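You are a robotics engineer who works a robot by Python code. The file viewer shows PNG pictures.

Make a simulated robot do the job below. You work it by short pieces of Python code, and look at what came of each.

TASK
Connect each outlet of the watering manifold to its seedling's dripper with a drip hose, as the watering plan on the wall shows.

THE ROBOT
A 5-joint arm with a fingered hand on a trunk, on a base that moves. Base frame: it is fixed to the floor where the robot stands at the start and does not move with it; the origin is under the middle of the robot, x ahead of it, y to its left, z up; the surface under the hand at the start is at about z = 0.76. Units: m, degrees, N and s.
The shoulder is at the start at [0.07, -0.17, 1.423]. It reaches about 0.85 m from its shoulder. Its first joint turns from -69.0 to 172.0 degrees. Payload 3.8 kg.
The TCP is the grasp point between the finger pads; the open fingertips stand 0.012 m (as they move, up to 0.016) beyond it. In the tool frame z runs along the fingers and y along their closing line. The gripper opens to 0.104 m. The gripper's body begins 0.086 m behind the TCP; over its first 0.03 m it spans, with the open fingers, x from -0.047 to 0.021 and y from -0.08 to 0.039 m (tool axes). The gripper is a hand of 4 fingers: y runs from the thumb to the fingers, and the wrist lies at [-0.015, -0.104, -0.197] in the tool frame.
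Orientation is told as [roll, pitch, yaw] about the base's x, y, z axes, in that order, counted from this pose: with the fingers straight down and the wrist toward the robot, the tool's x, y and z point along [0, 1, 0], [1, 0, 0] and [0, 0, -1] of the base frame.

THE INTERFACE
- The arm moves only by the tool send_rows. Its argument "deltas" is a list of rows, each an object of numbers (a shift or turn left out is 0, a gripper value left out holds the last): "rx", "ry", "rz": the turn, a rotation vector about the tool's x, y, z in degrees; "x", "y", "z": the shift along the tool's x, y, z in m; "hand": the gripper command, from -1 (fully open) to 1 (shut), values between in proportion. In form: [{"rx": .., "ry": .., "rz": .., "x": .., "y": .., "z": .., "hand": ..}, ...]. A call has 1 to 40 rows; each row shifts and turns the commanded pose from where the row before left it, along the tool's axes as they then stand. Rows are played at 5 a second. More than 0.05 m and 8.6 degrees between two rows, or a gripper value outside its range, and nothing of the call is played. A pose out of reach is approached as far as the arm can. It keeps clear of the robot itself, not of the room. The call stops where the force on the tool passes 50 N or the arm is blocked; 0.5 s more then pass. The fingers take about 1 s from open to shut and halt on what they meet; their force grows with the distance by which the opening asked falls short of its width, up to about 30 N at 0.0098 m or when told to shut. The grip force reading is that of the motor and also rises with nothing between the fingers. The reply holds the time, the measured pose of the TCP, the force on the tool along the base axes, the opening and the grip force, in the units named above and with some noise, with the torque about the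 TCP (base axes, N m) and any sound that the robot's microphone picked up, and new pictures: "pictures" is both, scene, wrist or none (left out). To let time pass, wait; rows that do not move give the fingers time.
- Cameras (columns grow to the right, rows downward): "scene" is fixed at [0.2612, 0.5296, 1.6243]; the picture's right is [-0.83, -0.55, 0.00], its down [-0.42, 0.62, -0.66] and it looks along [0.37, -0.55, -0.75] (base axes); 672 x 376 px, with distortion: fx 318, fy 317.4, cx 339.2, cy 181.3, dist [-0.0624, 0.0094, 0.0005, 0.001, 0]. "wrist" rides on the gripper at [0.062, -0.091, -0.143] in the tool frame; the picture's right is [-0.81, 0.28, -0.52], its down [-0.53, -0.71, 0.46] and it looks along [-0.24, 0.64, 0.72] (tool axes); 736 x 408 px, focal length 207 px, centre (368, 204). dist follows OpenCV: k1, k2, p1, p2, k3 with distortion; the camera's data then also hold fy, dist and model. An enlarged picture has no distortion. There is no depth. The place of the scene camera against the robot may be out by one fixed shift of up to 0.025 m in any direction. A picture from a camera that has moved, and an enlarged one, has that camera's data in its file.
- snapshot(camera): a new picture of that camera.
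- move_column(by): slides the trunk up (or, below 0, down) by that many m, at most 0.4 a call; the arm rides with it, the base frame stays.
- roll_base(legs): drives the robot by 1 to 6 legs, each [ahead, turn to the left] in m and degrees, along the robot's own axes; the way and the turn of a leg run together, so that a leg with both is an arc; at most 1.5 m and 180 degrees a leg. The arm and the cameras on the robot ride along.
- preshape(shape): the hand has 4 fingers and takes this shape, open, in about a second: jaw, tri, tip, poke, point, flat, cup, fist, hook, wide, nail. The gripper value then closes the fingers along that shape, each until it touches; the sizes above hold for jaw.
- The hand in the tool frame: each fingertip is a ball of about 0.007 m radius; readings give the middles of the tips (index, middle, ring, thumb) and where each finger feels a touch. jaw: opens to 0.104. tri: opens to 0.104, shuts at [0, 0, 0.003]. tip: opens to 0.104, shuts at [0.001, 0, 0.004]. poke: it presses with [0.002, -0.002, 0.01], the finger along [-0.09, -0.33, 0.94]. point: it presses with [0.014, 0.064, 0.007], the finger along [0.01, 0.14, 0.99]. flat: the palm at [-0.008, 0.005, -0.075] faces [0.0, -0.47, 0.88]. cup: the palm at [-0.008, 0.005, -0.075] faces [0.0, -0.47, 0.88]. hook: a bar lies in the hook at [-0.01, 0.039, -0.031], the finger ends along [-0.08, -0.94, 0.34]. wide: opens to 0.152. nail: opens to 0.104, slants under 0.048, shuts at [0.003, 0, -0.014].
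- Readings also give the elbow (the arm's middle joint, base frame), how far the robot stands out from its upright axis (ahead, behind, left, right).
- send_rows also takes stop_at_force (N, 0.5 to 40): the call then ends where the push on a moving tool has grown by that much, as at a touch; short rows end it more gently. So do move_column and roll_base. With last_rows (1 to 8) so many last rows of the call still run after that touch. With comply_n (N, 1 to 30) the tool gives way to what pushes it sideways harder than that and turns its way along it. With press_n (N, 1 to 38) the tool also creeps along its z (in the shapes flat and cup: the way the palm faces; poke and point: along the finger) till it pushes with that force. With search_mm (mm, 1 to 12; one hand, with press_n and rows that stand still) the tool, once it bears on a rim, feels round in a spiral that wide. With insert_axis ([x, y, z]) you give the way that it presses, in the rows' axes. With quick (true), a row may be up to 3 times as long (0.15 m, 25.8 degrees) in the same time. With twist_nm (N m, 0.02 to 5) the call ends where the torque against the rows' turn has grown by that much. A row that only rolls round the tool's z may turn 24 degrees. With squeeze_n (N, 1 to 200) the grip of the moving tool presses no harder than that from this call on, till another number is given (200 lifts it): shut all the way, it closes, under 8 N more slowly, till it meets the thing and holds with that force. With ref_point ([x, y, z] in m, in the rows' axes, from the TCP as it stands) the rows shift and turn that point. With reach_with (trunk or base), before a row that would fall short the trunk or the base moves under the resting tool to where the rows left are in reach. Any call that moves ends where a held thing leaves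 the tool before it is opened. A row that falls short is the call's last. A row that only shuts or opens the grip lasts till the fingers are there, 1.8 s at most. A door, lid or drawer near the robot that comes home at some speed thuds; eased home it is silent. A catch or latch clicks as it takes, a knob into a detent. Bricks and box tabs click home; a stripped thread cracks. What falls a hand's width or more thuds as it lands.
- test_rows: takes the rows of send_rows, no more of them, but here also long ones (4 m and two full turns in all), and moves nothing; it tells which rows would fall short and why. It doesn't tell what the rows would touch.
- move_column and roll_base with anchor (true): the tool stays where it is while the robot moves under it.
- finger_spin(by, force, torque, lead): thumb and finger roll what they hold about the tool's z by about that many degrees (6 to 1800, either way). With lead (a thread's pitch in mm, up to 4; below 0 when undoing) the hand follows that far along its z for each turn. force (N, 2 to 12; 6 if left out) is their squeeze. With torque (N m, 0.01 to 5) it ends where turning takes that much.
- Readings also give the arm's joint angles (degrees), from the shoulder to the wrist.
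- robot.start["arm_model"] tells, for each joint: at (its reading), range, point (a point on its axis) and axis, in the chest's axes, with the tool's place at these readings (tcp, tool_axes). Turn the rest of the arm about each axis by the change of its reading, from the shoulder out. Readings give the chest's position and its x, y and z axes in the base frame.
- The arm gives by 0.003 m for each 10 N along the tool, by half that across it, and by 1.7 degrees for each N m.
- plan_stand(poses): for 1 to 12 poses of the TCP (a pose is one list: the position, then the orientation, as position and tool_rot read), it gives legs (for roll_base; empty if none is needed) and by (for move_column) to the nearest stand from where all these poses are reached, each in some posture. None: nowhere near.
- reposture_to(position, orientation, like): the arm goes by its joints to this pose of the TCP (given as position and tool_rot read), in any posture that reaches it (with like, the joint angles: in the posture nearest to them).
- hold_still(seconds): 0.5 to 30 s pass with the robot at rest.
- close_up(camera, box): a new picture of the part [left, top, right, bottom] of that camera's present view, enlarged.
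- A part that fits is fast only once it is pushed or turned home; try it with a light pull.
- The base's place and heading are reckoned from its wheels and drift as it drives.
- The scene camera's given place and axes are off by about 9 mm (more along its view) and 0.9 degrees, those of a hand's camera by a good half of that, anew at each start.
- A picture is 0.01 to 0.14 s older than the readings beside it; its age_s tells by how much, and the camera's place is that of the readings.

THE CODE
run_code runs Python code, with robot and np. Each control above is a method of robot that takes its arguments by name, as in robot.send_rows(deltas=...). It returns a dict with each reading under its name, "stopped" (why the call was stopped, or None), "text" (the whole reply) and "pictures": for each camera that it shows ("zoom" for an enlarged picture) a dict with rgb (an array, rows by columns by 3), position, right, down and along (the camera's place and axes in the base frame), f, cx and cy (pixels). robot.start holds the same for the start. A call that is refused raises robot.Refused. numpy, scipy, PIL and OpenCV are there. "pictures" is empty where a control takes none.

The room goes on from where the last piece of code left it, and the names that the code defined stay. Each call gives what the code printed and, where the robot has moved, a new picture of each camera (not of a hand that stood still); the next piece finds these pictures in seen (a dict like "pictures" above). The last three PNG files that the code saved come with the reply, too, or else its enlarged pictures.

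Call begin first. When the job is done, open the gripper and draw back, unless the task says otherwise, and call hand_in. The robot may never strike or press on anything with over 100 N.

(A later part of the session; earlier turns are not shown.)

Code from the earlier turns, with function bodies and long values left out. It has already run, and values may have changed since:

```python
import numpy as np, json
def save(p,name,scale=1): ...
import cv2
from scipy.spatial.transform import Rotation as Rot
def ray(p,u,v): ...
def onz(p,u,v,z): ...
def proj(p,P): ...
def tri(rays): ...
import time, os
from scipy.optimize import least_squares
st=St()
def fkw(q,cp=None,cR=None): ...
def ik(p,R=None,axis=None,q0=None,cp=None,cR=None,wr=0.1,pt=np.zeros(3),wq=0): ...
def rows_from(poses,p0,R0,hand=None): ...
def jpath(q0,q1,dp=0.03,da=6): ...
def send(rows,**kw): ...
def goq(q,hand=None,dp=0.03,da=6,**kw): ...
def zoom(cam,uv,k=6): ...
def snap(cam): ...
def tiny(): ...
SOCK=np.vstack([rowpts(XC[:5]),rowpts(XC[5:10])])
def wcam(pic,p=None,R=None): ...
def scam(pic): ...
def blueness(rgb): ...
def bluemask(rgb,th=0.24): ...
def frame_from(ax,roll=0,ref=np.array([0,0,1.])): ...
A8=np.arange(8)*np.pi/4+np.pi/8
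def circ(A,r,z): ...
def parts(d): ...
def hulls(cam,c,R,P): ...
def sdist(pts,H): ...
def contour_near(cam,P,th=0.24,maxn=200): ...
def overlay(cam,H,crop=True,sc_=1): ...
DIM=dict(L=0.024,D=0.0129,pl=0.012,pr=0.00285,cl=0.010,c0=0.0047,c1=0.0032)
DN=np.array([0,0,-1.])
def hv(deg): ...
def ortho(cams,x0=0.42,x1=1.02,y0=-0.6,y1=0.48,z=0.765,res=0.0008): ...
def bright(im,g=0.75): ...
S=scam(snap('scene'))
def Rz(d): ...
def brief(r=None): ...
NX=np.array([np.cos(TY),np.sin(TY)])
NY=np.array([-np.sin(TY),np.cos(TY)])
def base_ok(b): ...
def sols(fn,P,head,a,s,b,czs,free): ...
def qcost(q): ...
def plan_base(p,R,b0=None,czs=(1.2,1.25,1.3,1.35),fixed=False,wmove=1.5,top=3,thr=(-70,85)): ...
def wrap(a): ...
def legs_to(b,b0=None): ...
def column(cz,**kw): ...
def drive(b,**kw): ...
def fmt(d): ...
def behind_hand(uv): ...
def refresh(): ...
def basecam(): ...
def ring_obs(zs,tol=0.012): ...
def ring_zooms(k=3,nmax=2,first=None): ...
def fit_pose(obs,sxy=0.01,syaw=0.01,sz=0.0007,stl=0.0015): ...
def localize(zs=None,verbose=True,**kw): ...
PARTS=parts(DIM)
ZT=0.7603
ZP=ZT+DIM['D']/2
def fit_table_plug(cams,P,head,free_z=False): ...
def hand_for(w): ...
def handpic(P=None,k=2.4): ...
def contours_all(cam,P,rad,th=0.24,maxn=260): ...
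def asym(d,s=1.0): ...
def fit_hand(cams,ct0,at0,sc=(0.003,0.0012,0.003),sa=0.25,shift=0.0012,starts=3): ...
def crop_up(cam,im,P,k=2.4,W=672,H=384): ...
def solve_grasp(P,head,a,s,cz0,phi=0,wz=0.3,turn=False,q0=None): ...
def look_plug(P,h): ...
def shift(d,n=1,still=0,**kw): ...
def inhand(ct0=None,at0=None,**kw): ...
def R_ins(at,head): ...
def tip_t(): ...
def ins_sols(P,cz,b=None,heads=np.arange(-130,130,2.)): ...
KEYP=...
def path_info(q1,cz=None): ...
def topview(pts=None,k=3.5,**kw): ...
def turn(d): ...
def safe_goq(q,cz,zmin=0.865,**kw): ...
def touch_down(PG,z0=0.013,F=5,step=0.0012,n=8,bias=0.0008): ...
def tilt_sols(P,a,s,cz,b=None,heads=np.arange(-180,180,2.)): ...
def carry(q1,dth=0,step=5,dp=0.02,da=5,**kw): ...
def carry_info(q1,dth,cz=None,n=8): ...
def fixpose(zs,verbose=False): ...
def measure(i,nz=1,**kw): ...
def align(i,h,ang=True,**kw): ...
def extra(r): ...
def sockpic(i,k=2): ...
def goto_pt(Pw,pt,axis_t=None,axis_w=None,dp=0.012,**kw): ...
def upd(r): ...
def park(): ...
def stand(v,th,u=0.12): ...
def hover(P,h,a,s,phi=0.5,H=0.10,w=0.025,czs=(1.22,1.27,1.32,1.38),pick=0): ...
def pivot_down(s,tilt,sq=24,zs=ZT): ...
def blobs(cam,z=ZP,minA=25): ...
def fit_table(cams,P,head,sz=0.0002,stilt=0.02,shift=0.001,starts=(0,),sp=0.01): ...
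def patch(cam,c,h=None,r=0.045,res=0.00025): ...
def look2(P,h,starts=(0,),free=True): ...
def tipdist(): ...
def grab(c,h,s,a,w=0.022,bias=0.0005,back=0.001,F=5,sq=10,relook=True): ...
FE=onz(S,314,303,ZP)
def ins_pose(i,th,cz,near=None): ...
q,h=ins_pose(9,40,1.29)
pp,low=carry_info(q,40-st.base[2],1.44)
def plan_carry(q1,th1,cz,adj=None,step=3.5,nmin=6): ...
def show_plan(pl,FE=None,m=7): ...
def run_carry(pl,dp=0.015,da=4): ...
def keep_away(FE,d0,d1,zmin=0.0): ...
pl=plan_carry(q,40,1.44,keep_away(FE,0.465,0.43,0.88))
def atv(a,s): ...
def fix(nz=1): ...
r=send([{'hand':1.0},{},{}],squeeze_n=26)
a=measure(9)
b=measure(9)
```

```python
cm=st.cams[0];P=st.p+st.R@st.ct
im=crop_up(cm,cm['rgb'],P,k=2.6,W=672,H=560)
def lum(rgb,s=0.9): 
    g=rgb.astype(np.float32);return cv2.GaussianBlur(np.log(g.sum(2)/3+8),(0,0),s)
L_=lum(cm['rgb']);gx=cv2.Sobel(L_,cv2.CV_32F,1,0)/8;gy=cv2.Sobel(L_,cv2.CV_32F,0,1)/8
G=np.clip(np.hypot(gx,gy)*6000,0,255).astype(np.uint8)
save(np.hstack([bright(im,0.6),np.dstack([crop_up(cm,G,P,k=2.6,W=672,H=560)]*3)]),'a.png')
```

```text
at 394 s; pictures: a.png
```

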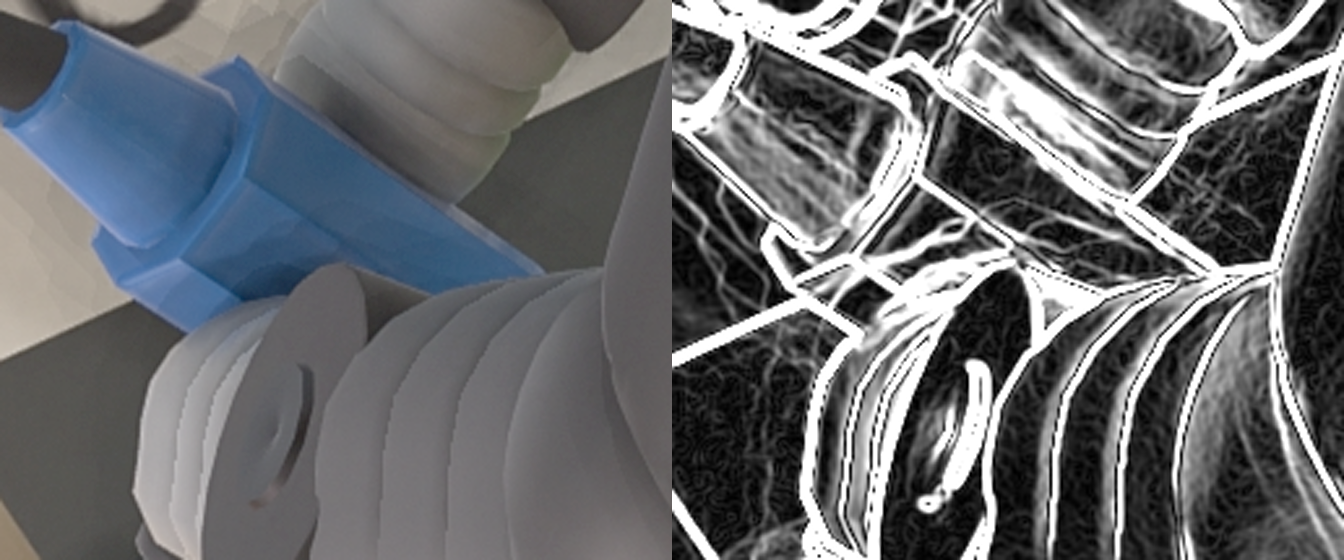

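```python
from scipy.ndimage import map_coordinates
def model_edges(d,campos):
    """edge samples (points, tangents, kind) in the plug frame visible from campos; kind 1 = outline"""
    h=d['L']/2;r=d['D']/2/np.cos(np.pi/8);V=circ(A8,r,0);N=circ(A8+np.pi/8,1,0);P=[];T=[]
    vis=np.array([N[i]@(campos-V[i])>0 for i in range(8)]);ez=np.array([0,0,1.])
    for i in range(8):
        if vis[i] or vis[i-1]:
            for t in np.linspace(-h*.88,h*.88,14): P.append(V[i]+t*ez);T.append(ez)
        for sg in (-1,1):
            if vis[i] or sg*campos[2]>h:
                e=V[(i+1)%8]-V[i]
                for t in (0.22,0.41,0.59,0.78): P.append(V[i]+t*e+sg*h*ez);T.append(e/np.linalg.norm(e))
    nb=len(P);ph=np.arctan2(campos[1],campos[0]);u=np.array([-np.sin(ph),np.cos(ph),0])
    for sg in (-1,1):
        for t in np.linspace(0.15,0.85,7):
            a=sg*u*d['c0']-h*ez;b=sg*u*d['c1']-(h+d['cl'])*ez;P.append(a+t*(b-a));T.append((b-a)/np.linalg.norm(b-a))
        for t in np.linspace(0.1,0.72,9): P.append(sg*u*d['pr']+(h+t*d['pl'])*ez);T.append(ez)
    for an in ph+np.linspace(-1.1,1.1,7):
        c,s_=np.cos(an),np.sin(an);P.append([d['c1']*c,d['c1']*s_,-h-d['cl']]);T.append([-s_,c,0])
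    for an in ph+np.pi*(campos[2]>h)+np.linspace(-.7,.7,3):
        c,s_=np.cos(an),np.sin(an);P.append([d['pr']*.55*c,d['pr']*.55*s_,h+d['pl']]);T.append([-s_,c,0])
    return np.array(P),np.array(T),nb
def prep(cm):
    if 'lg' not in cm:
        g=cm['rgb'].astype(np.float32);b=blueness(cm['rgb'])
        cm['lg']=[cv2.GaussianBlur(np.log(g.sum(2)/3+8),(0,0),0.8),b*1.5]
        cm['md']=cv2.distanceTransform((b<=0.24).astype(np.uint8),cv2.DIST_L2,3)
def match(cm,c,R,d,win):
    prep(cm);cp=R.T@(cm['position']-c);P,T,nb=model_edges(d,cp)
    uv=proj(cm,c+P@R.T);t=proj(cm,c+(P+T*1e-4)@R.T)-uv;t/=np.linalg.norm(t,axis=1)[:,None]+1e-12;n=np.stack([-t[:,1],t[:,0]],1)
    H=hulls(cm,c,R,parts(d));ok=np.ones(len(P),bool)
    if cp[2]<-d['L']/2:
        ok[:nb]&=sdist(uv[:nb],[H[2]])>1.5;ok&=~((P[:,2]>d['L']/2+1e-5)&(sdist(uv,[H[0]])<1.5))
    elif cp[2]>d['L']/2:
        ok[:nb]&=sdist(uv[:nb],[H[1]])>1.5;ok&=~((P[:,2]<-d['L']/2-1e-5)&(sdist(uv,[H[0]])<1.5))
    sc=cm['f']/np.linalg.norm(cp)/1000
    ok&=map_coordinates(cm['md'],[uv[:,1]-.5,uv[:,0]-.5],order=1,mode='nearest')<0.7*sc+0.5*win
    s=np.arange(-win-1,win+1.01,0.5);g=0
    for im in cm['lg']:
        v=0
        for o in (-1.5,0,1.5):
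            X=uv[:,None,:]+s[None,:,None]*n[:,None,:]+o*t[:,None,:];v=v+map_coordinates(im,[X[...,1]-.5,X[...,0]-.5],order=1,mode='nearest')/3
        g=g+(v[:,2:]-v[:,:-2])**2
    g=np.sqrt(g);s=s[1:-1];gw=np.minimum(g,0.05)*np.exp(-0.5*(s/(0.8*win))**2)+0.05*g
    pk=np.zeros_like(g,bool);pk[:,1:-1]=(g[:,1:-1]>=g[:,2:])&(g[:,1:-1]>=g[:,:-2]);gw=np.where(pk,gw,0)
    j=gw.argmax(1);i=np.arange(len(P));w=np.minimum(g[i,j]/0.03,1)*(gw[i,j]>0);ok&=w>0.25
    return dict(idx=np.where(ok)[0],P=P[ok],tgt=(uv+n*s[j][:,None])[ok],n=n[ok],w=w[ok],cp=cp)
def refine(cams,ct0,Rt0,ymid,free=0.0005,d=None,sy=0.0003,rolls=(0,)):
    """pose in the tool frame; the hand may be displaced by `free` (xy) against the scene camera"""
    d=d or DIM2;best=None
    for ro in rolls:
        R0=Rt0@Rz(ro);x=np.r_[ct0,0,0,0,0,0,0]
        def pose(x,k): return st.p+st.R@x[:3]+(x[6:9] if k else 0),st.R@R0@Rot.from_rotvec(x[3:6]).as_matrix()
        for win in (7,5,4,3,2.5):
            M=[match(cm,*pose(x,k),d,win if k==0 else max(2,win/2.5)) for k,cm in enumerate(cams)]
            def f(x):
                e=[]
                for k,(cm,m) in enumerate(zip(cams,M)):
                    if len(m['P'])==0: continue
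                    c,R=pose(x,k);r=np.sum((proj(cm,c+m['P']@R.T)-m['tgt'])*m['n'],1)/(0.8 if k==0 else 0.6)
                    e.append(m['w']*np.sign(r)*np.sqrt(np.log1p(r*r/2)*2))
                return np.r_[np.concatenate(e) if e else [],(x[1]-ymid)/sy*2,(x[:3]-ct0)/0.004,x[3:6]/0.3,x[6:8]/free*2,x[8]/0.0005*2]
            s=least_squares(f,x,x_scale=[1e-3]*3+[.05]*3+[1e-3]*3,max_nfev=8);x=s.x
        m=M[0];c,R=pose(x,0);r=np.sum((proj(cams[0],c+m['P']@R.T)-m['tgt'])*m['n'],1);sc=float(np.sum(m['w']*np.exp(-r*r/2)))
        if best is None or sc>best[0]: best=(sc,x[:3].copy(),st.R.T@R,x[6:9].copy(),M)
    return best
def edge_overlay(cm,c,R,m,k,W=672,H=384):
    im=crop_up(cm,bright(cm['rgb']),c,k=k,W=W,H=H);u=proj(cm,c).astype(int);w,h=int(W/2/k),int(H/2/k)
    u=np.clip(u,[w,h],[cm['rgb'].shape[1]-w,cm['rgb'].shape[0]-h]);o=u-[w,h];s=np.array([W/2/w,H/2/h])
    P,T,nb=model_edges(DIM2,R.T@(cm['position']-c))
    for i,p in enumerate(proj(cm,c+P@R.T)): cv2.circle(im,tuple(((p-o)*s).round().astype(int)),1,(255,255,0) if i in m['idx'] else (255,60,60),-1)
    return im
DIM2=dict(DIM);DIM2['D']=0.0135;ym=st.tips[[0,3],1].mean()+0.0005
for D in (0.013,0.0135,0.014):
  DIM2['D']=D
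  for da in (-5,5):
    t0=time.time();R0=st.Rt@Rot.from_rotvec([np.radians(da),0,0]).as_matrix()
    sc,ct,Rt,sh,M=refine(st.cams,st.ct,R0,ym,free=0.003,rolls=(0,15,-15))
    print(D,'%.1f'%sc,(ct*1e3).round(1),'a %.1f skew %.1f'%(np.degrees(np.arctan2(Rt[2,2],abs(Rt[0,2]))),np.degrees(np.arcsin(Rt[1,2]))),(sh*1e3).round(1),'%.1fs'%(time.time()-t0))
save(np.hstack([edge_overlay(st.cams[0],st.p+st.R@ct,st.R@Rt,M[0],1.8),edge_overlay(st.cams[1],st.p+st.R@ct+sh,st.R@Rt,M[1],6)]),'a.png')
```

```text
0.013 63.1 [ 1.8 -1.3  3.1] a 8.0 skew 2.7 [0.6 1.2 0. ] 0.5s
0.013 64.4 [ 1.8 -1.3  3.3] a 12.3 skew 5.0 [ 1.5 -0.1  0. ] 0.4s
0.0135 65.7 [ 1.4 -1.1  3.7] a 7.0 skew 1.1 [ 0.3  0.7 -0. ] 0.4s
0.0135 60.6 [ 1.6 -1.2  4. ] a 11.8 skew 3.2 [ 2.  -1.   0.1] 0.5s
0.014 58.2 [ 1.2 -1.1  4.2] a 6.2 skew 0.0 [-0.   0.3 -0. ] 0.4s
0.014 57.8 [ 1.3 -1.3  4.3] a 10.4 skew 1.6 [ 1.3 -1.2  0. ] 0.4s
at 394 s; pictures: a.png
```

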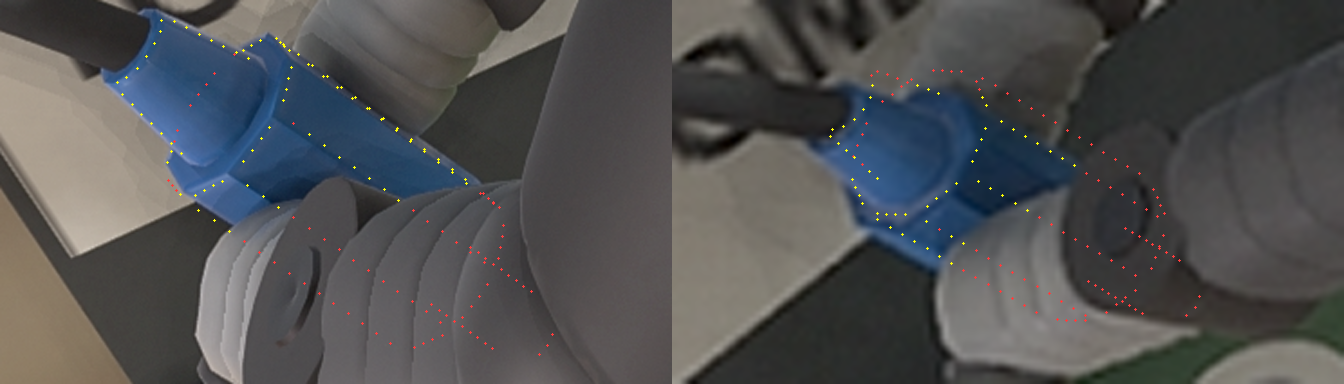

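```python
NX3=np.r_[NX,0];NY3=np.r_[NY,0]
def whead(): return np.degrees(np.arctan2(st.R[1,2],st.R[0,2]))
upd(robot.move_column(by=0.03));refresh()
HK=SOCK[0]+0.030*NY3-0.012*NX3
goto_pt(HK+0.013*hv(62)+[0,0,0.045],tip_t(),atv(45,-1),DN);brief();print('w',whead())
refresh();a=inhand(shift=0.002)
tip=st.p+st.R@tip_t();print(tip-HK)
column(st.cp[2]-(tip[2]-HK[2]-0.006));refresh();b=inhand(shift=0.002);print(st.p+st.R@tip_t()-HK)
save(np.vstack([a,b]),'a.png')
```

```text
t 400.4 p [0.8179 0.1342 0.8631] q [-11.7  42.8  81.4 -24.8 113.3] F [-0.  -1.   0.3] w 0.011 g 11.7 base [ 0.127  0.203 40.004] cz 1.349 stop None
w 59.83125045413737
inhand ct [ 1.3 -0.8  3.9] a 6.9 skew 1.6 sh [-0.5  1.5] inl 0.59 out 0.00 [468, 96] w 0.011 g 11.6
[0.0058 0.0116 0.046 ]
inhand ct [ 1.3 -0.8  4.1] a 9.2 skew 2.2 sh [-1.1  0.9] inl 0.62 out 0.00 [454, 94] w 0.011 g 11.2
[0.0056 0.0119 0.005 ]
at 403 s; pictures: scene, wrist, a.png
```

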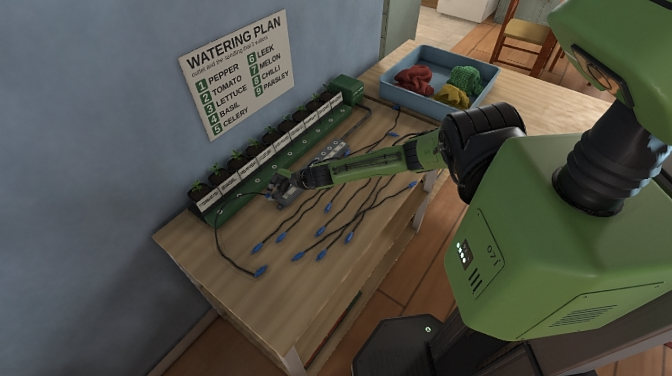

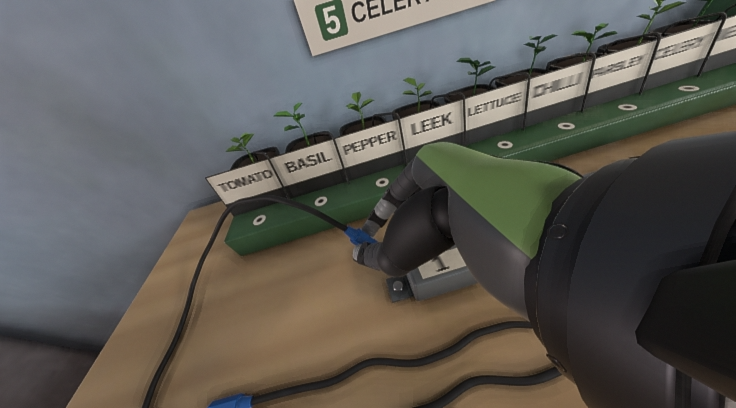

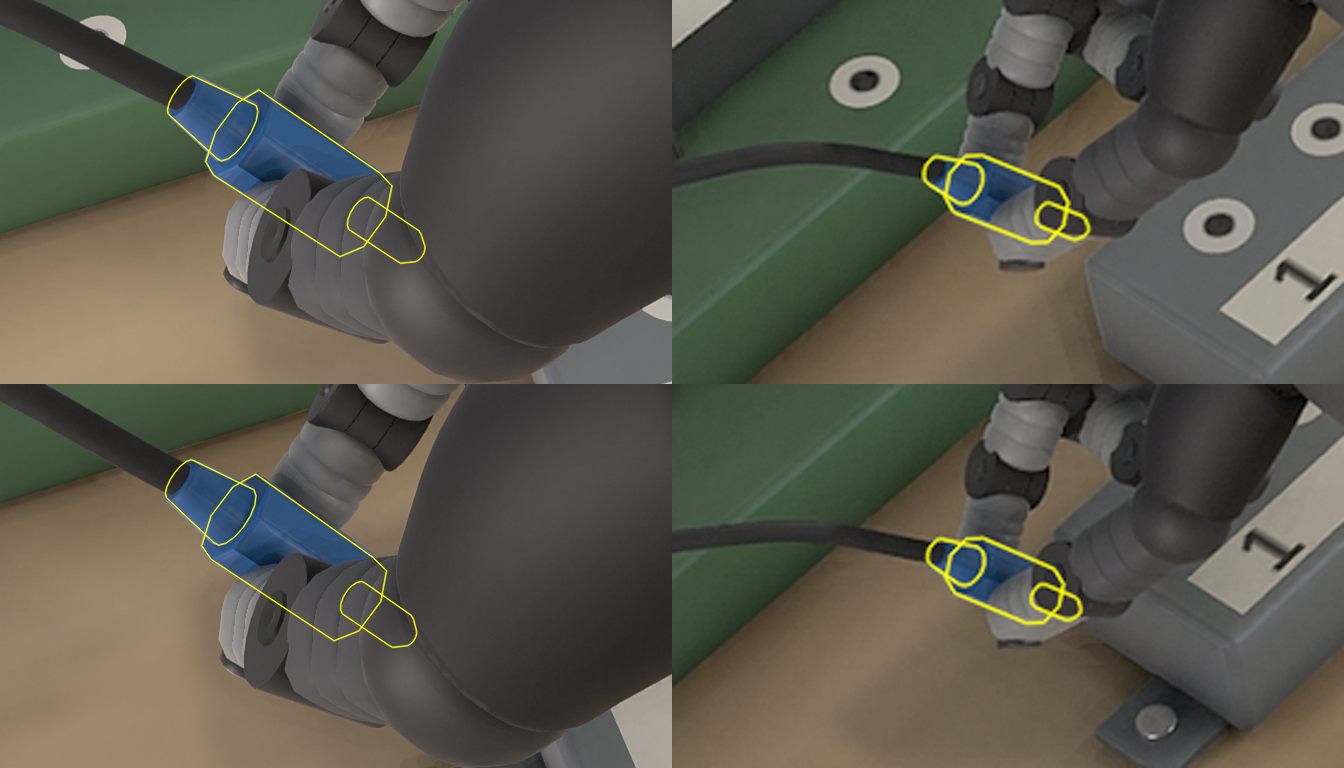

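```python
upd(robot.move_column(by=-0.009));r=send([{'hand':1.0},{},{}],squeeze_n=14);print(r['gripper_force'],'dist %.1f'%tipdist())
ims=[]
for k,d in enumerate((0.014,0.006,0.006)):
    r=shift(-d*hv(60),n=3,still=1,stop_at_force=5);refresh();print(r['stopped'],st.F.round(1),'dist %.1f'%tipdist(),st.tips[[0,3]].tolist())
    ims.append(inhand(at0=atv((15,28,42)[k],-1),shift=0.002))
save(np.vstack(ims[1:]),'a.png')
```

```text
6.3 dist 23.6
None [-0.1 -0.2 -0.4] dist 23.6 [[0.0006, 0.011, 0.0042], [0.0014, -0.0126, 0.0033]]
inhand ct [ 0.3 -0.4  5. ] a 3.7 skew -1.3 sh [-0.7  1.9] inl 0.64 out 0.00 [456, 102] w 0.0104 g 6.0
None [0.2 1.  0.1] dist 23.4 [[0.0006, 0.011, 0.0042], [0.0007, -0.0124, 0.0013]]
inhand ct [ 0.6 -0.3  5.2] a 16.8 skew -2.4 sh [-0.4  1.2] inl 0.62 out 0.00 [424, 87] w 0.0118 g 6.2
None [ 0.3  1.1 -0.2] dist 22.9 [[0.0017, 0.0102, 0.004], [-0.0002, -0.0127, 0.0035]]
inhand ct [ 1.6 -1.   4.3] a 30.3 skew -1.0 sh [-1.8  1.9] inl 0.60 out 0.00 [421, 89] w 0.0116 g 6.5
at 410 s; pictures: scene, wrist, a.png
```

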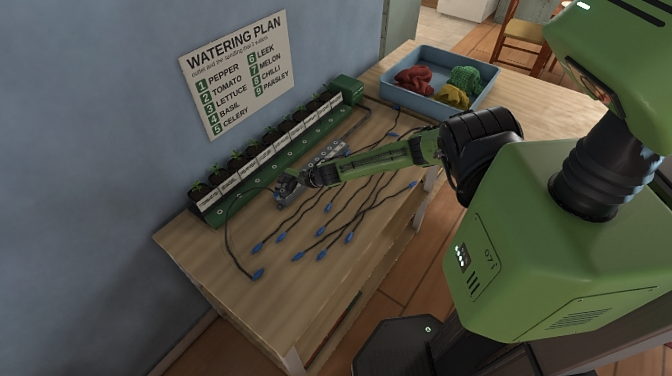

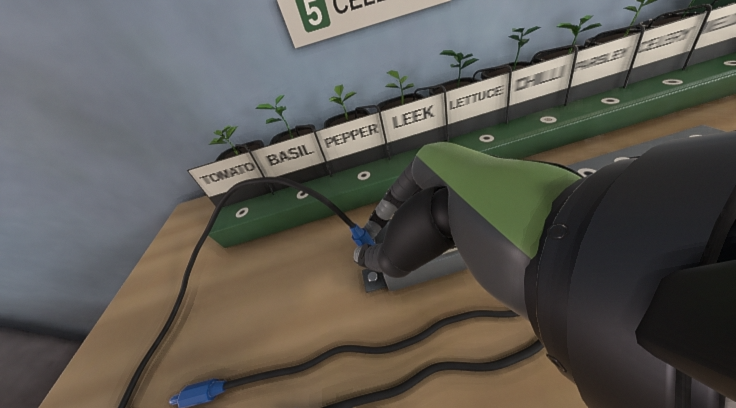

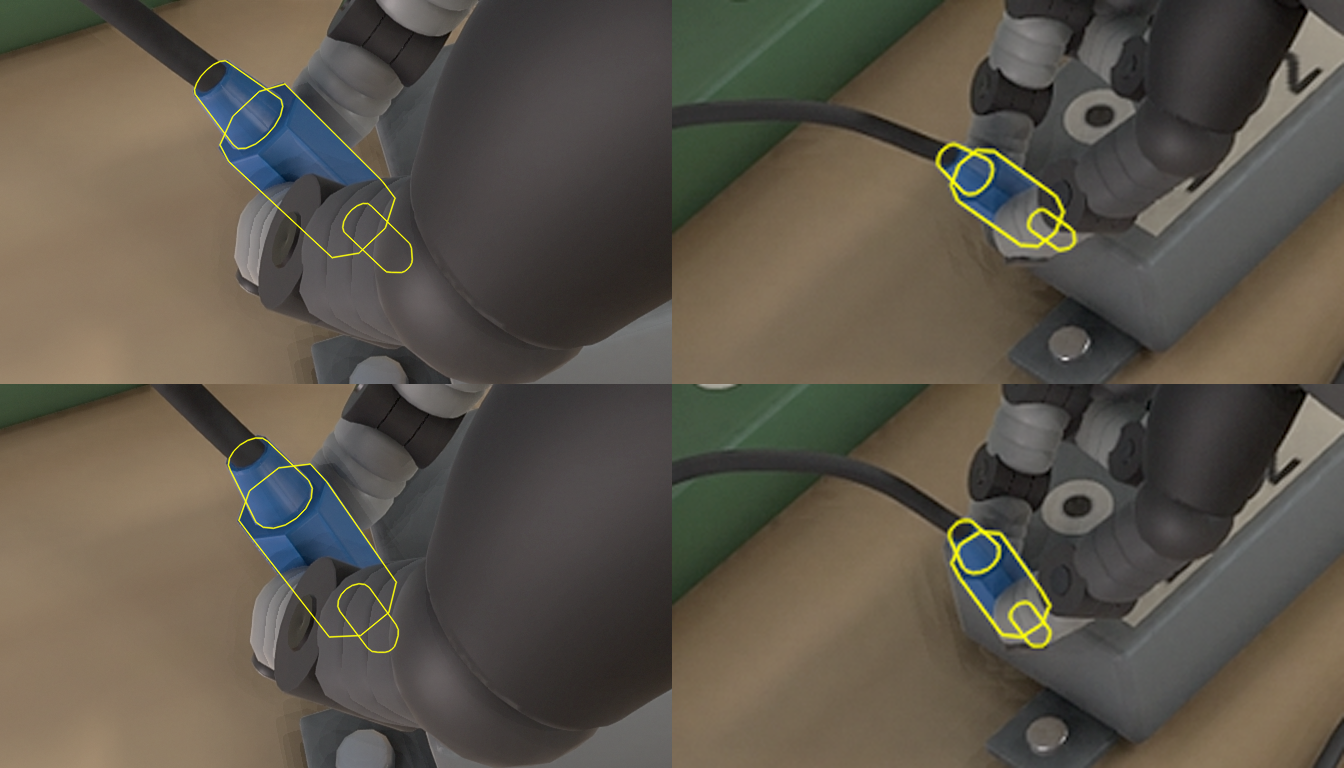

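```python
r=shift(-0.0075*hv(60),n=3,still=1,stop_at_force=5);refresh();print(r['stopped'],st.F.round(1),'dist %.1f'%tipdist())
a=inhand(at0=atv(46,-1),shift=0.002)
for sq in (28,42):
    r=send([{'hand':1.0},{},{}],squeeze_n=sq);print(r['gripper_force'],'dist %.1f'%tipdist(),st.tips[[0,3]].tolist(),st.F.round(1))
    if r['stopped'] or r['gripper_force']>17: break
shift(0.003*hv(60));upd(robot.move_column(by=0.022));refresh();print('dist %.1f'%tipdist())
b=inhand(shift=0.002)
save(np.vstack([a,b]),'a.png')
```

```text
None [ 0.3  1.  -0. ] dist 21.3
inhand ct [ 2.8 -1.1  4.1] a 52.6 skew -2.3 sh [-0.2  0.2] inl 0.57 out 0.00 [441, 141] w 0.0091 g 6.7
12.3 dist 20.2 [[0.0025, 0.0096, 0.0037], [-0.0004, -0.0106, 0.0011]] [ 0.2  1.3 -0.3]
13.5 dist 19.3 [[0.0012, 0.0087, 0.0039], [-0.0004, -0.0106, 0.0011]] [ 0.4  0.8 -0.2]
dist 20.8
inhand ct [ 2.5 -0.3  5.1] a 47.7 skew -3.5 sh [-0.8  1.3] inl 0.52 out 0.00 [446, 144] w 0.0066 g 13.3
at 415 s; pictures: scene, wrist, a.png
```

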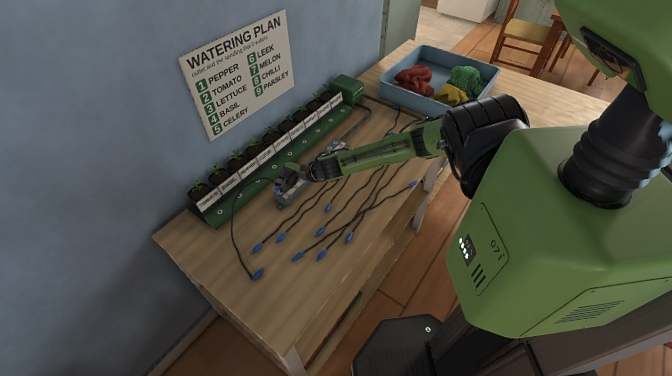

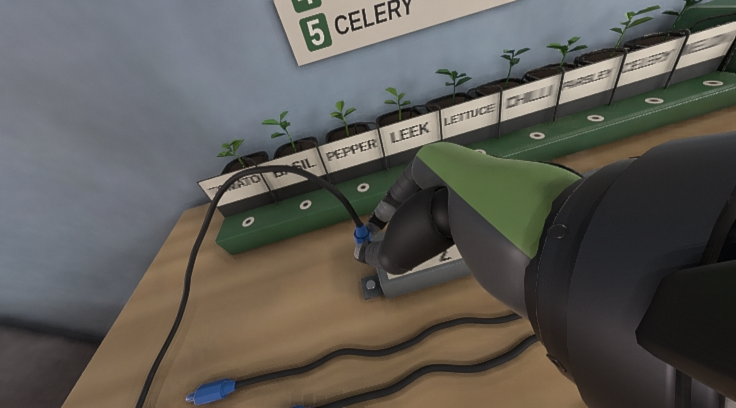

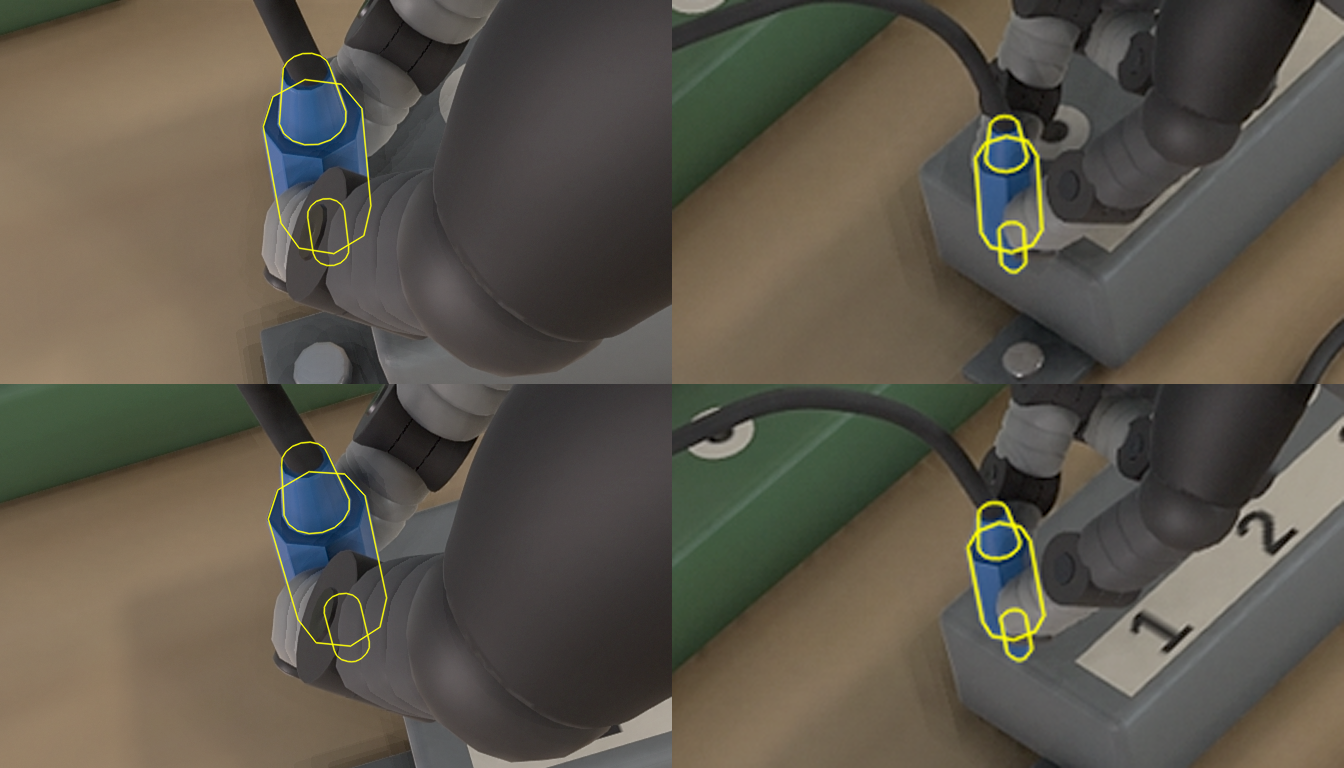

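```python
def fit_hand2(cams,ct0,at0,free=0.0005,sa=0.25,ssk=0.1,starts=(0,0.2,-0.2)):
    P0=st.p+st.R@ct0;cons=[contours_all(c,P0,0.03) for c in cams]
    if sum(len(c) for c in cons)==0: raise RuntimeError('plug not seen')
    B=frame_from(at0,0,np.array([0,1.,0]))
    def un(x):
        at=at0+B[:,0]*x[3]+B[:,1]*x[4];at/=np.linalg.norm(at);return x[:3],frame_from(at,x[5],np.array([0,1.,0]))
    def f(x):
        ct,Rt=un(x);e=[]
        for k,(cm,pts) in enumerate(zip(cams,cons)):
            if len(pts)==0: continue
            d=sdist(pts,hulls(cm,st.p+st.R@ct+(x[6:9] if k else 0),st.R@Rt,PARTS))+0.5
            e.append(asym(d*(1 if k==0 else 1.5))*(0.4 if k==0 else 0.6))
        return np.r_[np.concatenate(e),(x[:3]-ct0)/[0.003,0.00015,0.003],x[3]/ssk,x[4]/sa,x[5]/0.25,x[6:8]/free,x[8]/0.0003]
    best=None
    for d in starts:
        x0=np.r_[ct0,0,d,0,0,0,0]
        s=least_squares(f,x0,x_scale=[1e-3]*3+[.05]*3+[1e-3]*3,max_nfev=40)
        if best is None or s.cost<best.cost: best=s
    x=best.x;ct,Rt=un(x)
    d=sdist(cons[0],hulls(cams[0],st.p+st.R@ct,st.R@Rt,PARTS))+0.5 if len(cons[0]) else np.array([9.])
    return dict(ct=ct,Rt=Rt,at=Rt[:,2],sh=x[6:9],inl=float(np.mean(np.abs(d)<1.5)),out=float(np.mean(d>2.5)),n=[len(c) for c in cons])
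def a_deg(): return np.degrees(np.arctan2(st.at[2],st.s*st.at[0]))
st.s=-1
def inhand(ct0=None,at0=None,scene=True,free=0.002,sock=None,**kw):
    ct0=(st.ct if ct0 is None else ct0).copy();at0=(st.at if at0 is None else at0).copy()
    ct0[1]=st.tips[[0,3],1].mean()+0.0005;at0[1]=-0.02;at0/=np.linalg.norm(at0)
    P=st.p+st.R@ct0
    cams=[wcam(zoom('wrist',proj(basecam(),P+st.R@at0*0.008),6))]
    if scene: cams.append(scam(zoom('scene',proj(S,P),6)))
    o=fit_hand2(cams,ct0,at0,free=free,**kw);st.ct,st.at,st.Rt=o['ct'],o['at'],o['Rt'];st.cams=cams;st.fit=o
    P=st.p+st.R@st.ct;R=st.R@st.Rt
    def view(cm,P,k,W):
        im=crop_up(cm,bright(cm['rgb']),P+R[:,2]*0.008,k=k,W=W,H=360);u=proj(cm,P+R[:,2]*0.008).astype(int);w,h=int(W/2/k),int(180/k)
        u=np.clip(u,[w,h],[cm['rgb'].shape[1]-w,cm['rgb'].shape[0]-h]);s=np.array([W/2/w,180/h])
        for hh in hulls(cm,P,R,PARTS): cv2.polylines(im,[np.round(((hh-(u-[w,h]))*s-0.5)*8).astype(np.int32)],True,(255,255,0),1,cv2.LINE_AA,3)
        return im
    ims=[view(cams[0],P,1,520)]
    if scene: ims.append(view(cams[1],P+o['sh'],3.5,400))
    st.p=st.p+o['sh']
    print('inhand ct',(st.ct*1e3).round(1),'a %.1f'%a_deg(),'skew %.1f'%np.degrees(np.arcsin(st.at[1])),'sh',(o['sh']*1e3).round(1),'inl %.2f out %.2f'%(o['inl'],o['out']),o['n'],'dist %.1f'%tipdist(),'g',st.r['gripper_force'])
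    return np.hstack(ims)
def measure(i,nz=1,**kw):
    refresh();ok=fixpose(ring_zooms(k=2.5,nmax=nz),True)
    im=inhand(free=0.0005 if ok else 0.003,**kw)
    tip=st.p+st.R@tip_t();ax=st.R@st.at
    print('tip-sock mm',((tip-SOCK[i])*1e3).round(1),'tilt',np.degrees(np.arcsin(ax[:2])).round(1),'F',st.F.round(1),'w %.0f'%whead())
    st.tip=tip;st.ax=ax
    return im
localize()
goto_pt(SOCK[9]+[-0.005,0,0.025],tip_t(),st.at,DN,dp=0.012);a=measure(9);align(9,0.008);b=measure(9)
save(np.vstack([a,b]),'a.png')
```

```text
loc rings [9, 10, 11, 14, 15, 16, 17] d(mm) [ 0.5  1.8 -0.6] deg [-0.    0.01 -0.13] res 0.07 Twb [ 0.0012  0.0055 -1.2989]
fixpose: few rings 0
inhand ct [ 3.3 -1.3  3.3] a 48.4 skew 1.3 sh [-0.9  0.2 -0. ] inl 0.49 out 0.00 [429, 111] dist 18.1 g 13.4
tip-sock mm [-4.1 -0.3 28. ] tilt [ 4.6 -1.7] F [0.1 0.2 0.1] w 57
fixpose: few rings 0
inhand ct [ 3.3 -2.2  3.2] a 45.7 skew -4.2 sh [-1.8  0.2  0. ] inl 0.47 out 0.00 [405, 110] dist 19.5 g 13.9
tip-sock mm [-4.7  1.1  7.4] tilt [-6.2  0.8] F [ 0.2 -0.2  0.2] w 58
at 423 s; pictures: scene, wrist, a.png
```

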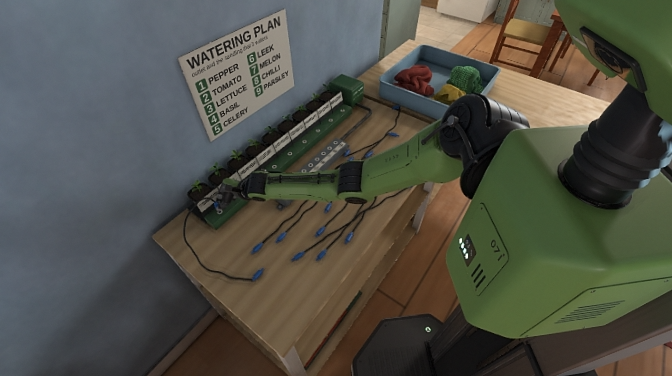

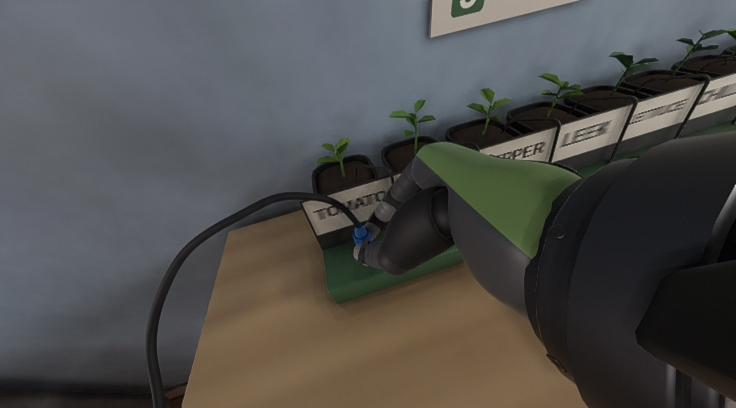

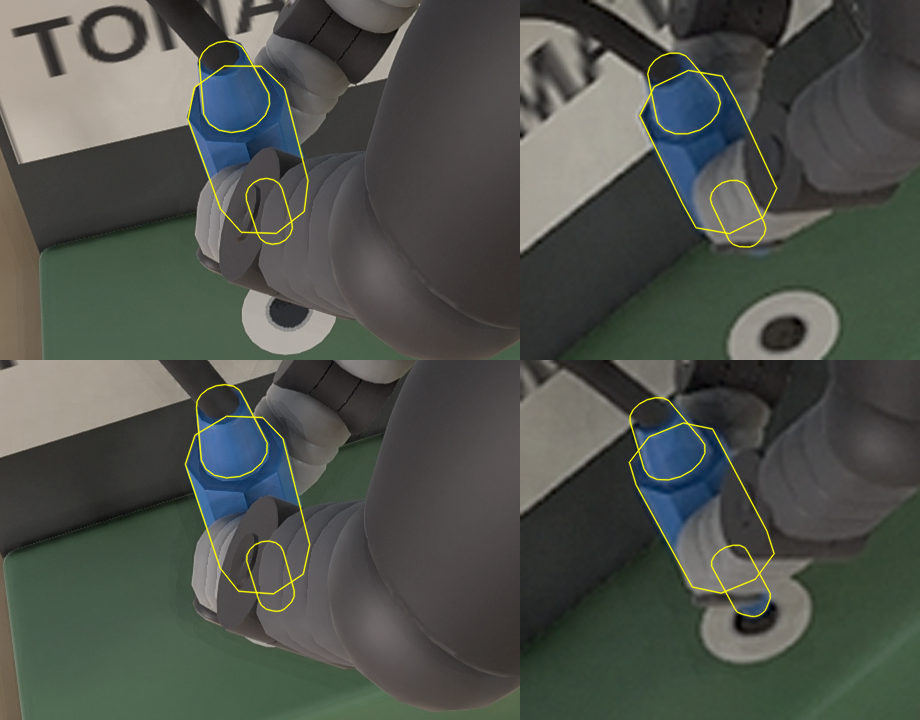

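```python
def contours_all(cam,P,rad,th=0.24,maxn=260):
    m=bluemask(cam['rgb'],th);n,lab,stt,cen=cv2.connectedComponentsWithStats(m)
    uv=proj(cam,P);rp=rad*cam['f']/((P-cam['position'])@cam['along']);out=[]
    for i in range(1,n):
        if stt[i,4]<(12 if rp>100 else 4) or np.hypot(*(cen[i]-uv))>rp: continue
        cs,_=cv2.findContours((lab==i).astype(np.uint8),cv2.RETR_EXTERNAL,cv2.CHAIN_APPROX_NONE)
        k=max(cs,key=len)[:,0,:]+0.5;out.append(k)
        if len(k)<30 and rp<=100: out.append(k)
    if not out: return np.zeros((0,2))
    c=np.vstack(out);H,W=m.shape;c=c[(c[:,0]>2)&(c[:,0]<W-2)&(c[:,1]>2)&(c[:,1]<H-2)]
    return c[::max(1,len(c)//maxn)]
def align(i,h,ang=1.0,**kw):
    p0,R0=fkw(st.q);t0=p0+R0@tip_t();a0=R0@st.at
    want=t0+(SOCK[i]+[0,0,h]-st.tip);wa=a0+(DN-st.ax)*ang;wa/=np.linalg.norm(wa)
    q,e=ik(want,axis=(st.at,wa),pt=tip_t())
    if e>0.001: print('align ik err',e,q)
    ps=jpath(st.q,q,0.012,4)
    return send(rows_from(ps[1:],*ps[0]),**kw)
align(9,0.004,ang=0.6);a=measure(9);save(a,'a.png')
```

```text
fixpose: few rings 0
inhand ct [ 3.2 -2.   4.1] a 44.6 skew -7.3 sh [-3.3  0.7  0. ] inl 0.43 out 0.01 [400, 128] dist 20.0 g 13.8
tip-sock mm [-3.4  0.8  4.2] tilt [-5.6  0.9] F [-0.1  0.5 -0.1] w 57
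at 425 s; pictures: scene, wrist, a.png
```

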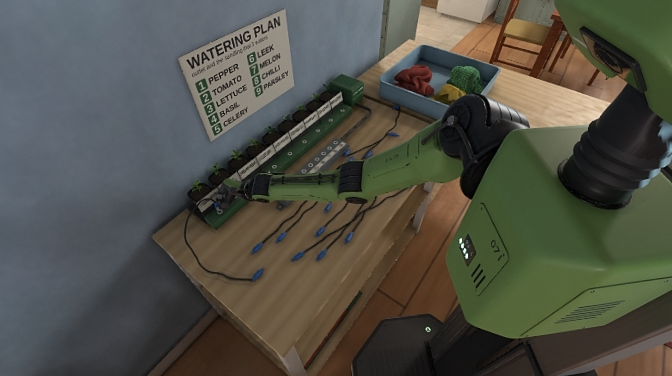

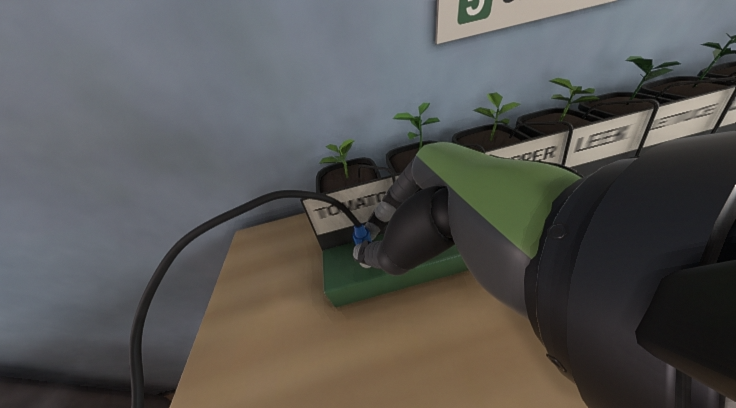

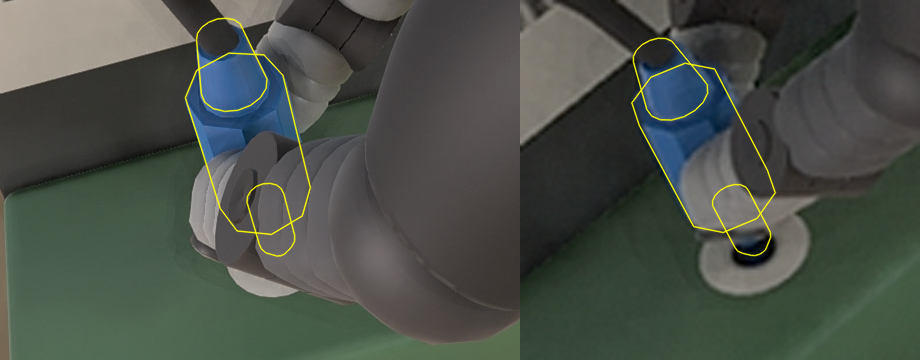

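```python
def lower(total,step=0.002,Fmax=4,first=None):
    d=0;log=[]
    while d<total-1e-6:
        s=first if (first and d==0) else step
        r=upd(robot.move_column(by=-s));d+=s;refresh();log.append((round(d*1e3,1),st.F.round(1).tolist()))
        if st.F[2]>Fmax: break
    print(log);return d
d=lower(0.014,Fmax=3.5,first=0.003);print(tipdist())
a=measure(9);save(a,'a.png')
```

```text
[(3.0, [-0.2, 0.2, 0.5]), (5.0, [0.3, -0.5, 1.9]), (7.0, [0.3, 0.3, 0.1]), (9.0, [0.2, -0.0, 0.2]), (11.0, [0.0, -0.2, -0.2]), (13.0, [0.1, 0.5, -0.1]), (15.0, [0.2, 0.1, -0.1])]
-23.1
fixpose: few rings 0
Traceback (most recent call last):
  File "code70", line 10, in <module>
    a=measure(9);save(a,'a.png')
  File "code68", line 45, in measure
    im=inhand(free=0.0005 if ok else 0.003,**kw)
  File "code68", line 31, in inhand
    o=fit_hand2(cams,ct0,at0,free=free,**kw);st.ct,st.at,st.Rt=o['ct'],o['at'],o['Rt'];st.cams=cams;st.fit=o
  File "code68", line 4, in fit_hand2
    if sum(len(c) for c in cons)==0: raise RuntimeError('plug not seen')
                                     ^^^^^^^^^^^^^^^^^^^^^^^^^^^^^^^^^^^
RuntimeError: plug not seen
at 434 s; pictures: scene, wrist, 685_zoom.png, 686_zoom.png
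```

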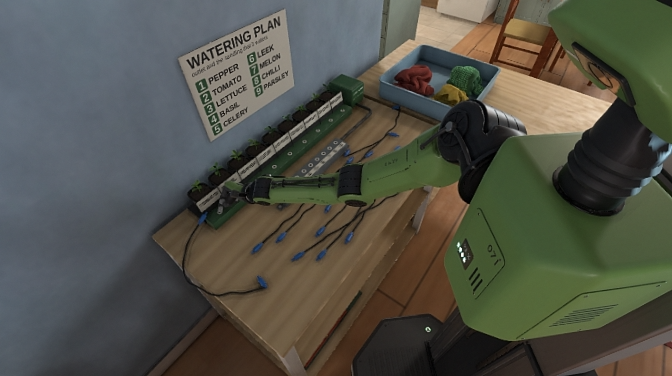

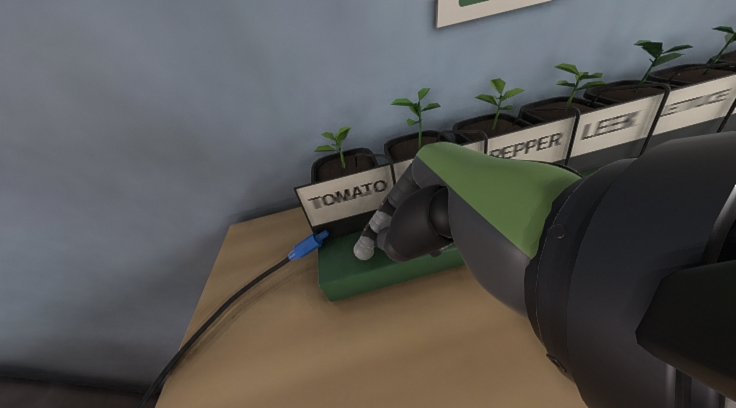

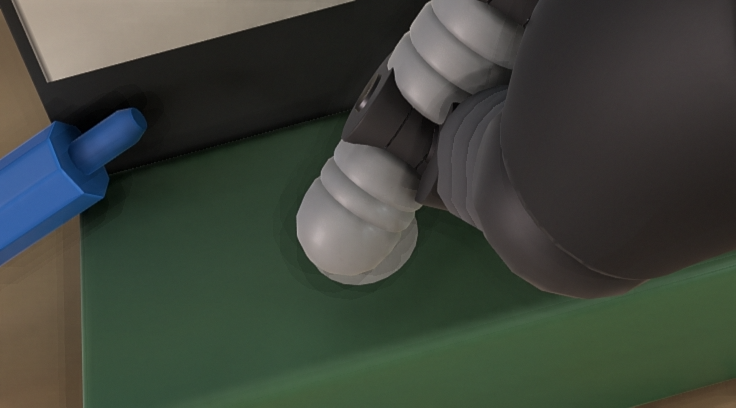

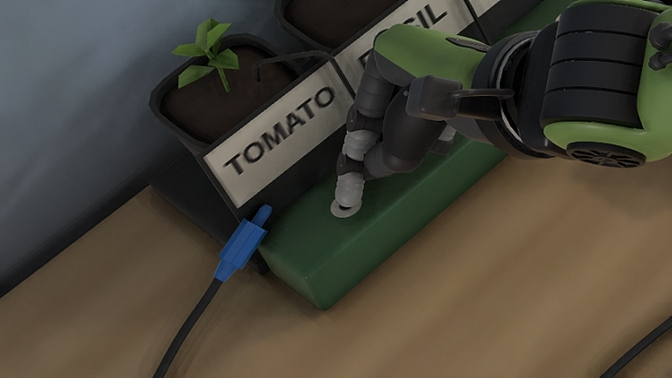

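```python
upd(robot.move_column(by=0.02));send([{'hand':hand_for(0.03)},{},{}]);print(st.tips[[0,3]].tolist())
shift(-st.R[:,2]*0.06);refresh();localize()
w=wcam(snap('wrist'));P0=onz(S,203,218,0.80);print(P0,blobs(w,0.80))
z=wcam(zoom('wrist',proj(basecam(),P0),5));z2_=scam(zoom('scene',proj(S,P0),6))
P,e=tri([ray(z,*contour_near(z,P0).mean(0)),ray(z2_,*contour_near(z2_,P0).mean(0))]);print(P,e)
def fit_free(cams,P,head,pitch=0,starts=(0,)):
    cons=[contours_all(cm,P,0.024) for cm in cams]
    def un(x): return x[:3],frame_from(np.array([np.cos(x[3])*np.cos(x[4]),np.sin(x[3])*np.cos(x[4]),np.sin(x[4])]),x[5])
    def f(x):
        c,R=un(x);return np.r_[np.concatenate([asym(sdist(pts,hulls(cm,c,R,PARTS))+0.5)*0.5 for cm,pts in zip(cams,cons) if len(pts)]),(x[:3]-P)/0.01,x[5]/0.3]
    best=min((least_squares(f,np.r_[P,np.radians(head+d),np.radians(pitch),0],x_scale=[1e-3]*3+[.05]*3,max_nfev=40) for d in starts),key=lambda s:s.cost)
    c,R=un(best.x);return c,wrap(np.degrees(best.x[3])),np.degrees(best.x[4]),R
c,h,pt,R=fit_free([z,z2_],P,-40,15,(0,-25,25));print(c,h,pt)
save(np.hstack([bright(overlay(z,hulls(z,c,R,PARTS)))[:384,32:704],bright(crop_up(z2_,overlay(z2_,hulls(z2_,c,R,PARTS)),c,k=1.5))]),'a.png')
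save(topview(pts=[(0.62,0.3,.76),(0.85,0.35,.76)],k=3,x0=0.45,x1=1.05,y0=0.0,y1=0.6,res=0.001),'b.png')
```

```text
[[0.0003, 0.0217, 0.004], [0.0002, -0.0222, 0.0031]]
localize: too few rings 1
[0.9511 0.3152 0.8   ] [([0.951, 0.315], 328)]
[0.9471 0.3172 0.8046] [0.00018697522194139197, 0.00018697522194134907]
[0.9498 0.3168 0.8017] -87.09958832026787 20.965291171006896
at 439 s; pictures: scene, wrist, a.png, b.png
```

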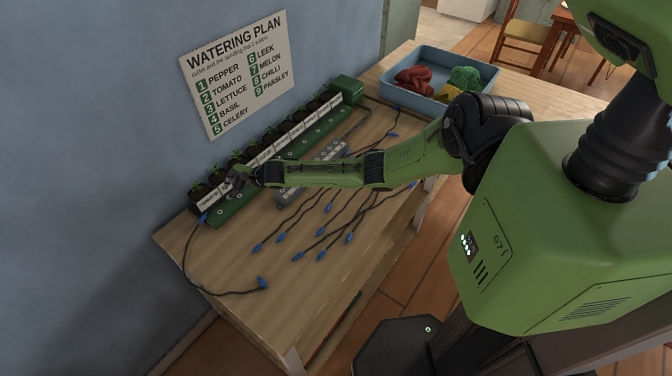

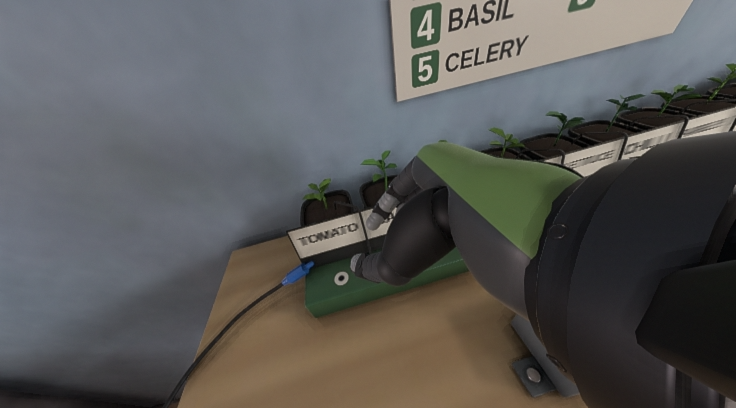

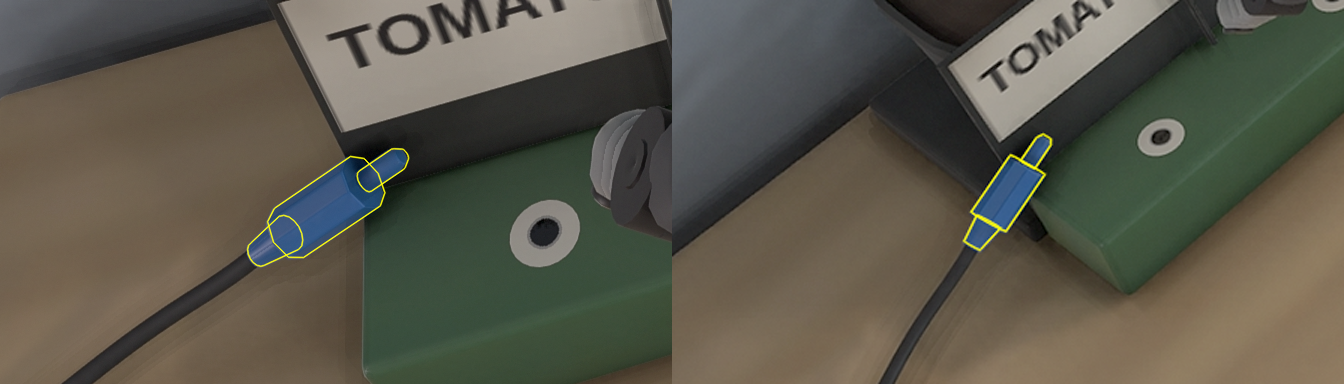

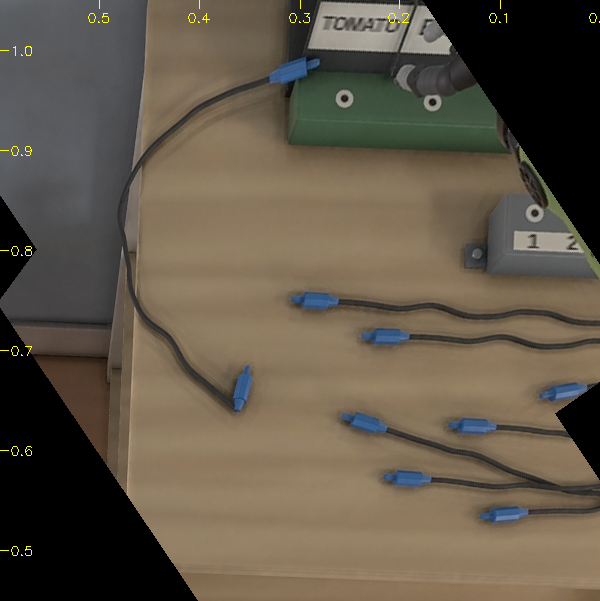

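```python
c=np.array([0.662,0.356,ZP]);h=-15
upd(robot.move_column(by=0.06))
q,cz=hover(np.r_[c[:2],ZT+0.009],h,47,-1,czs=(1.25,1.3,1.36));localize();c,h=look2(c,h,starts=(0,-15,15));save(st.pz,'a.png')
```

```text
Traceback (most recent call last):
  File "code72", line 4, in <module>
    q,cz=hover(np.r_[c[:2],ZT+0.009],h,47,-1,czs=(1.25,1.3,1.36));localize();c,h=look2(c,h,starts=(0,-15,15));save(st.pz,'a.png')
         ~~~~~^^^^^^^^^^^^^^^^^^^^^^^^^^^^^^^^^^^^^^^^^^^^^^^^^^^
  File "code53", line 12, in hover
    if not c: raise RuntimeError('no stand')
              ^^^^^^^^^^^^^^^^^^^^^^^^^^^^^^
RuntimeError: no stand
at 440 s; pictures: scene, wrist
```

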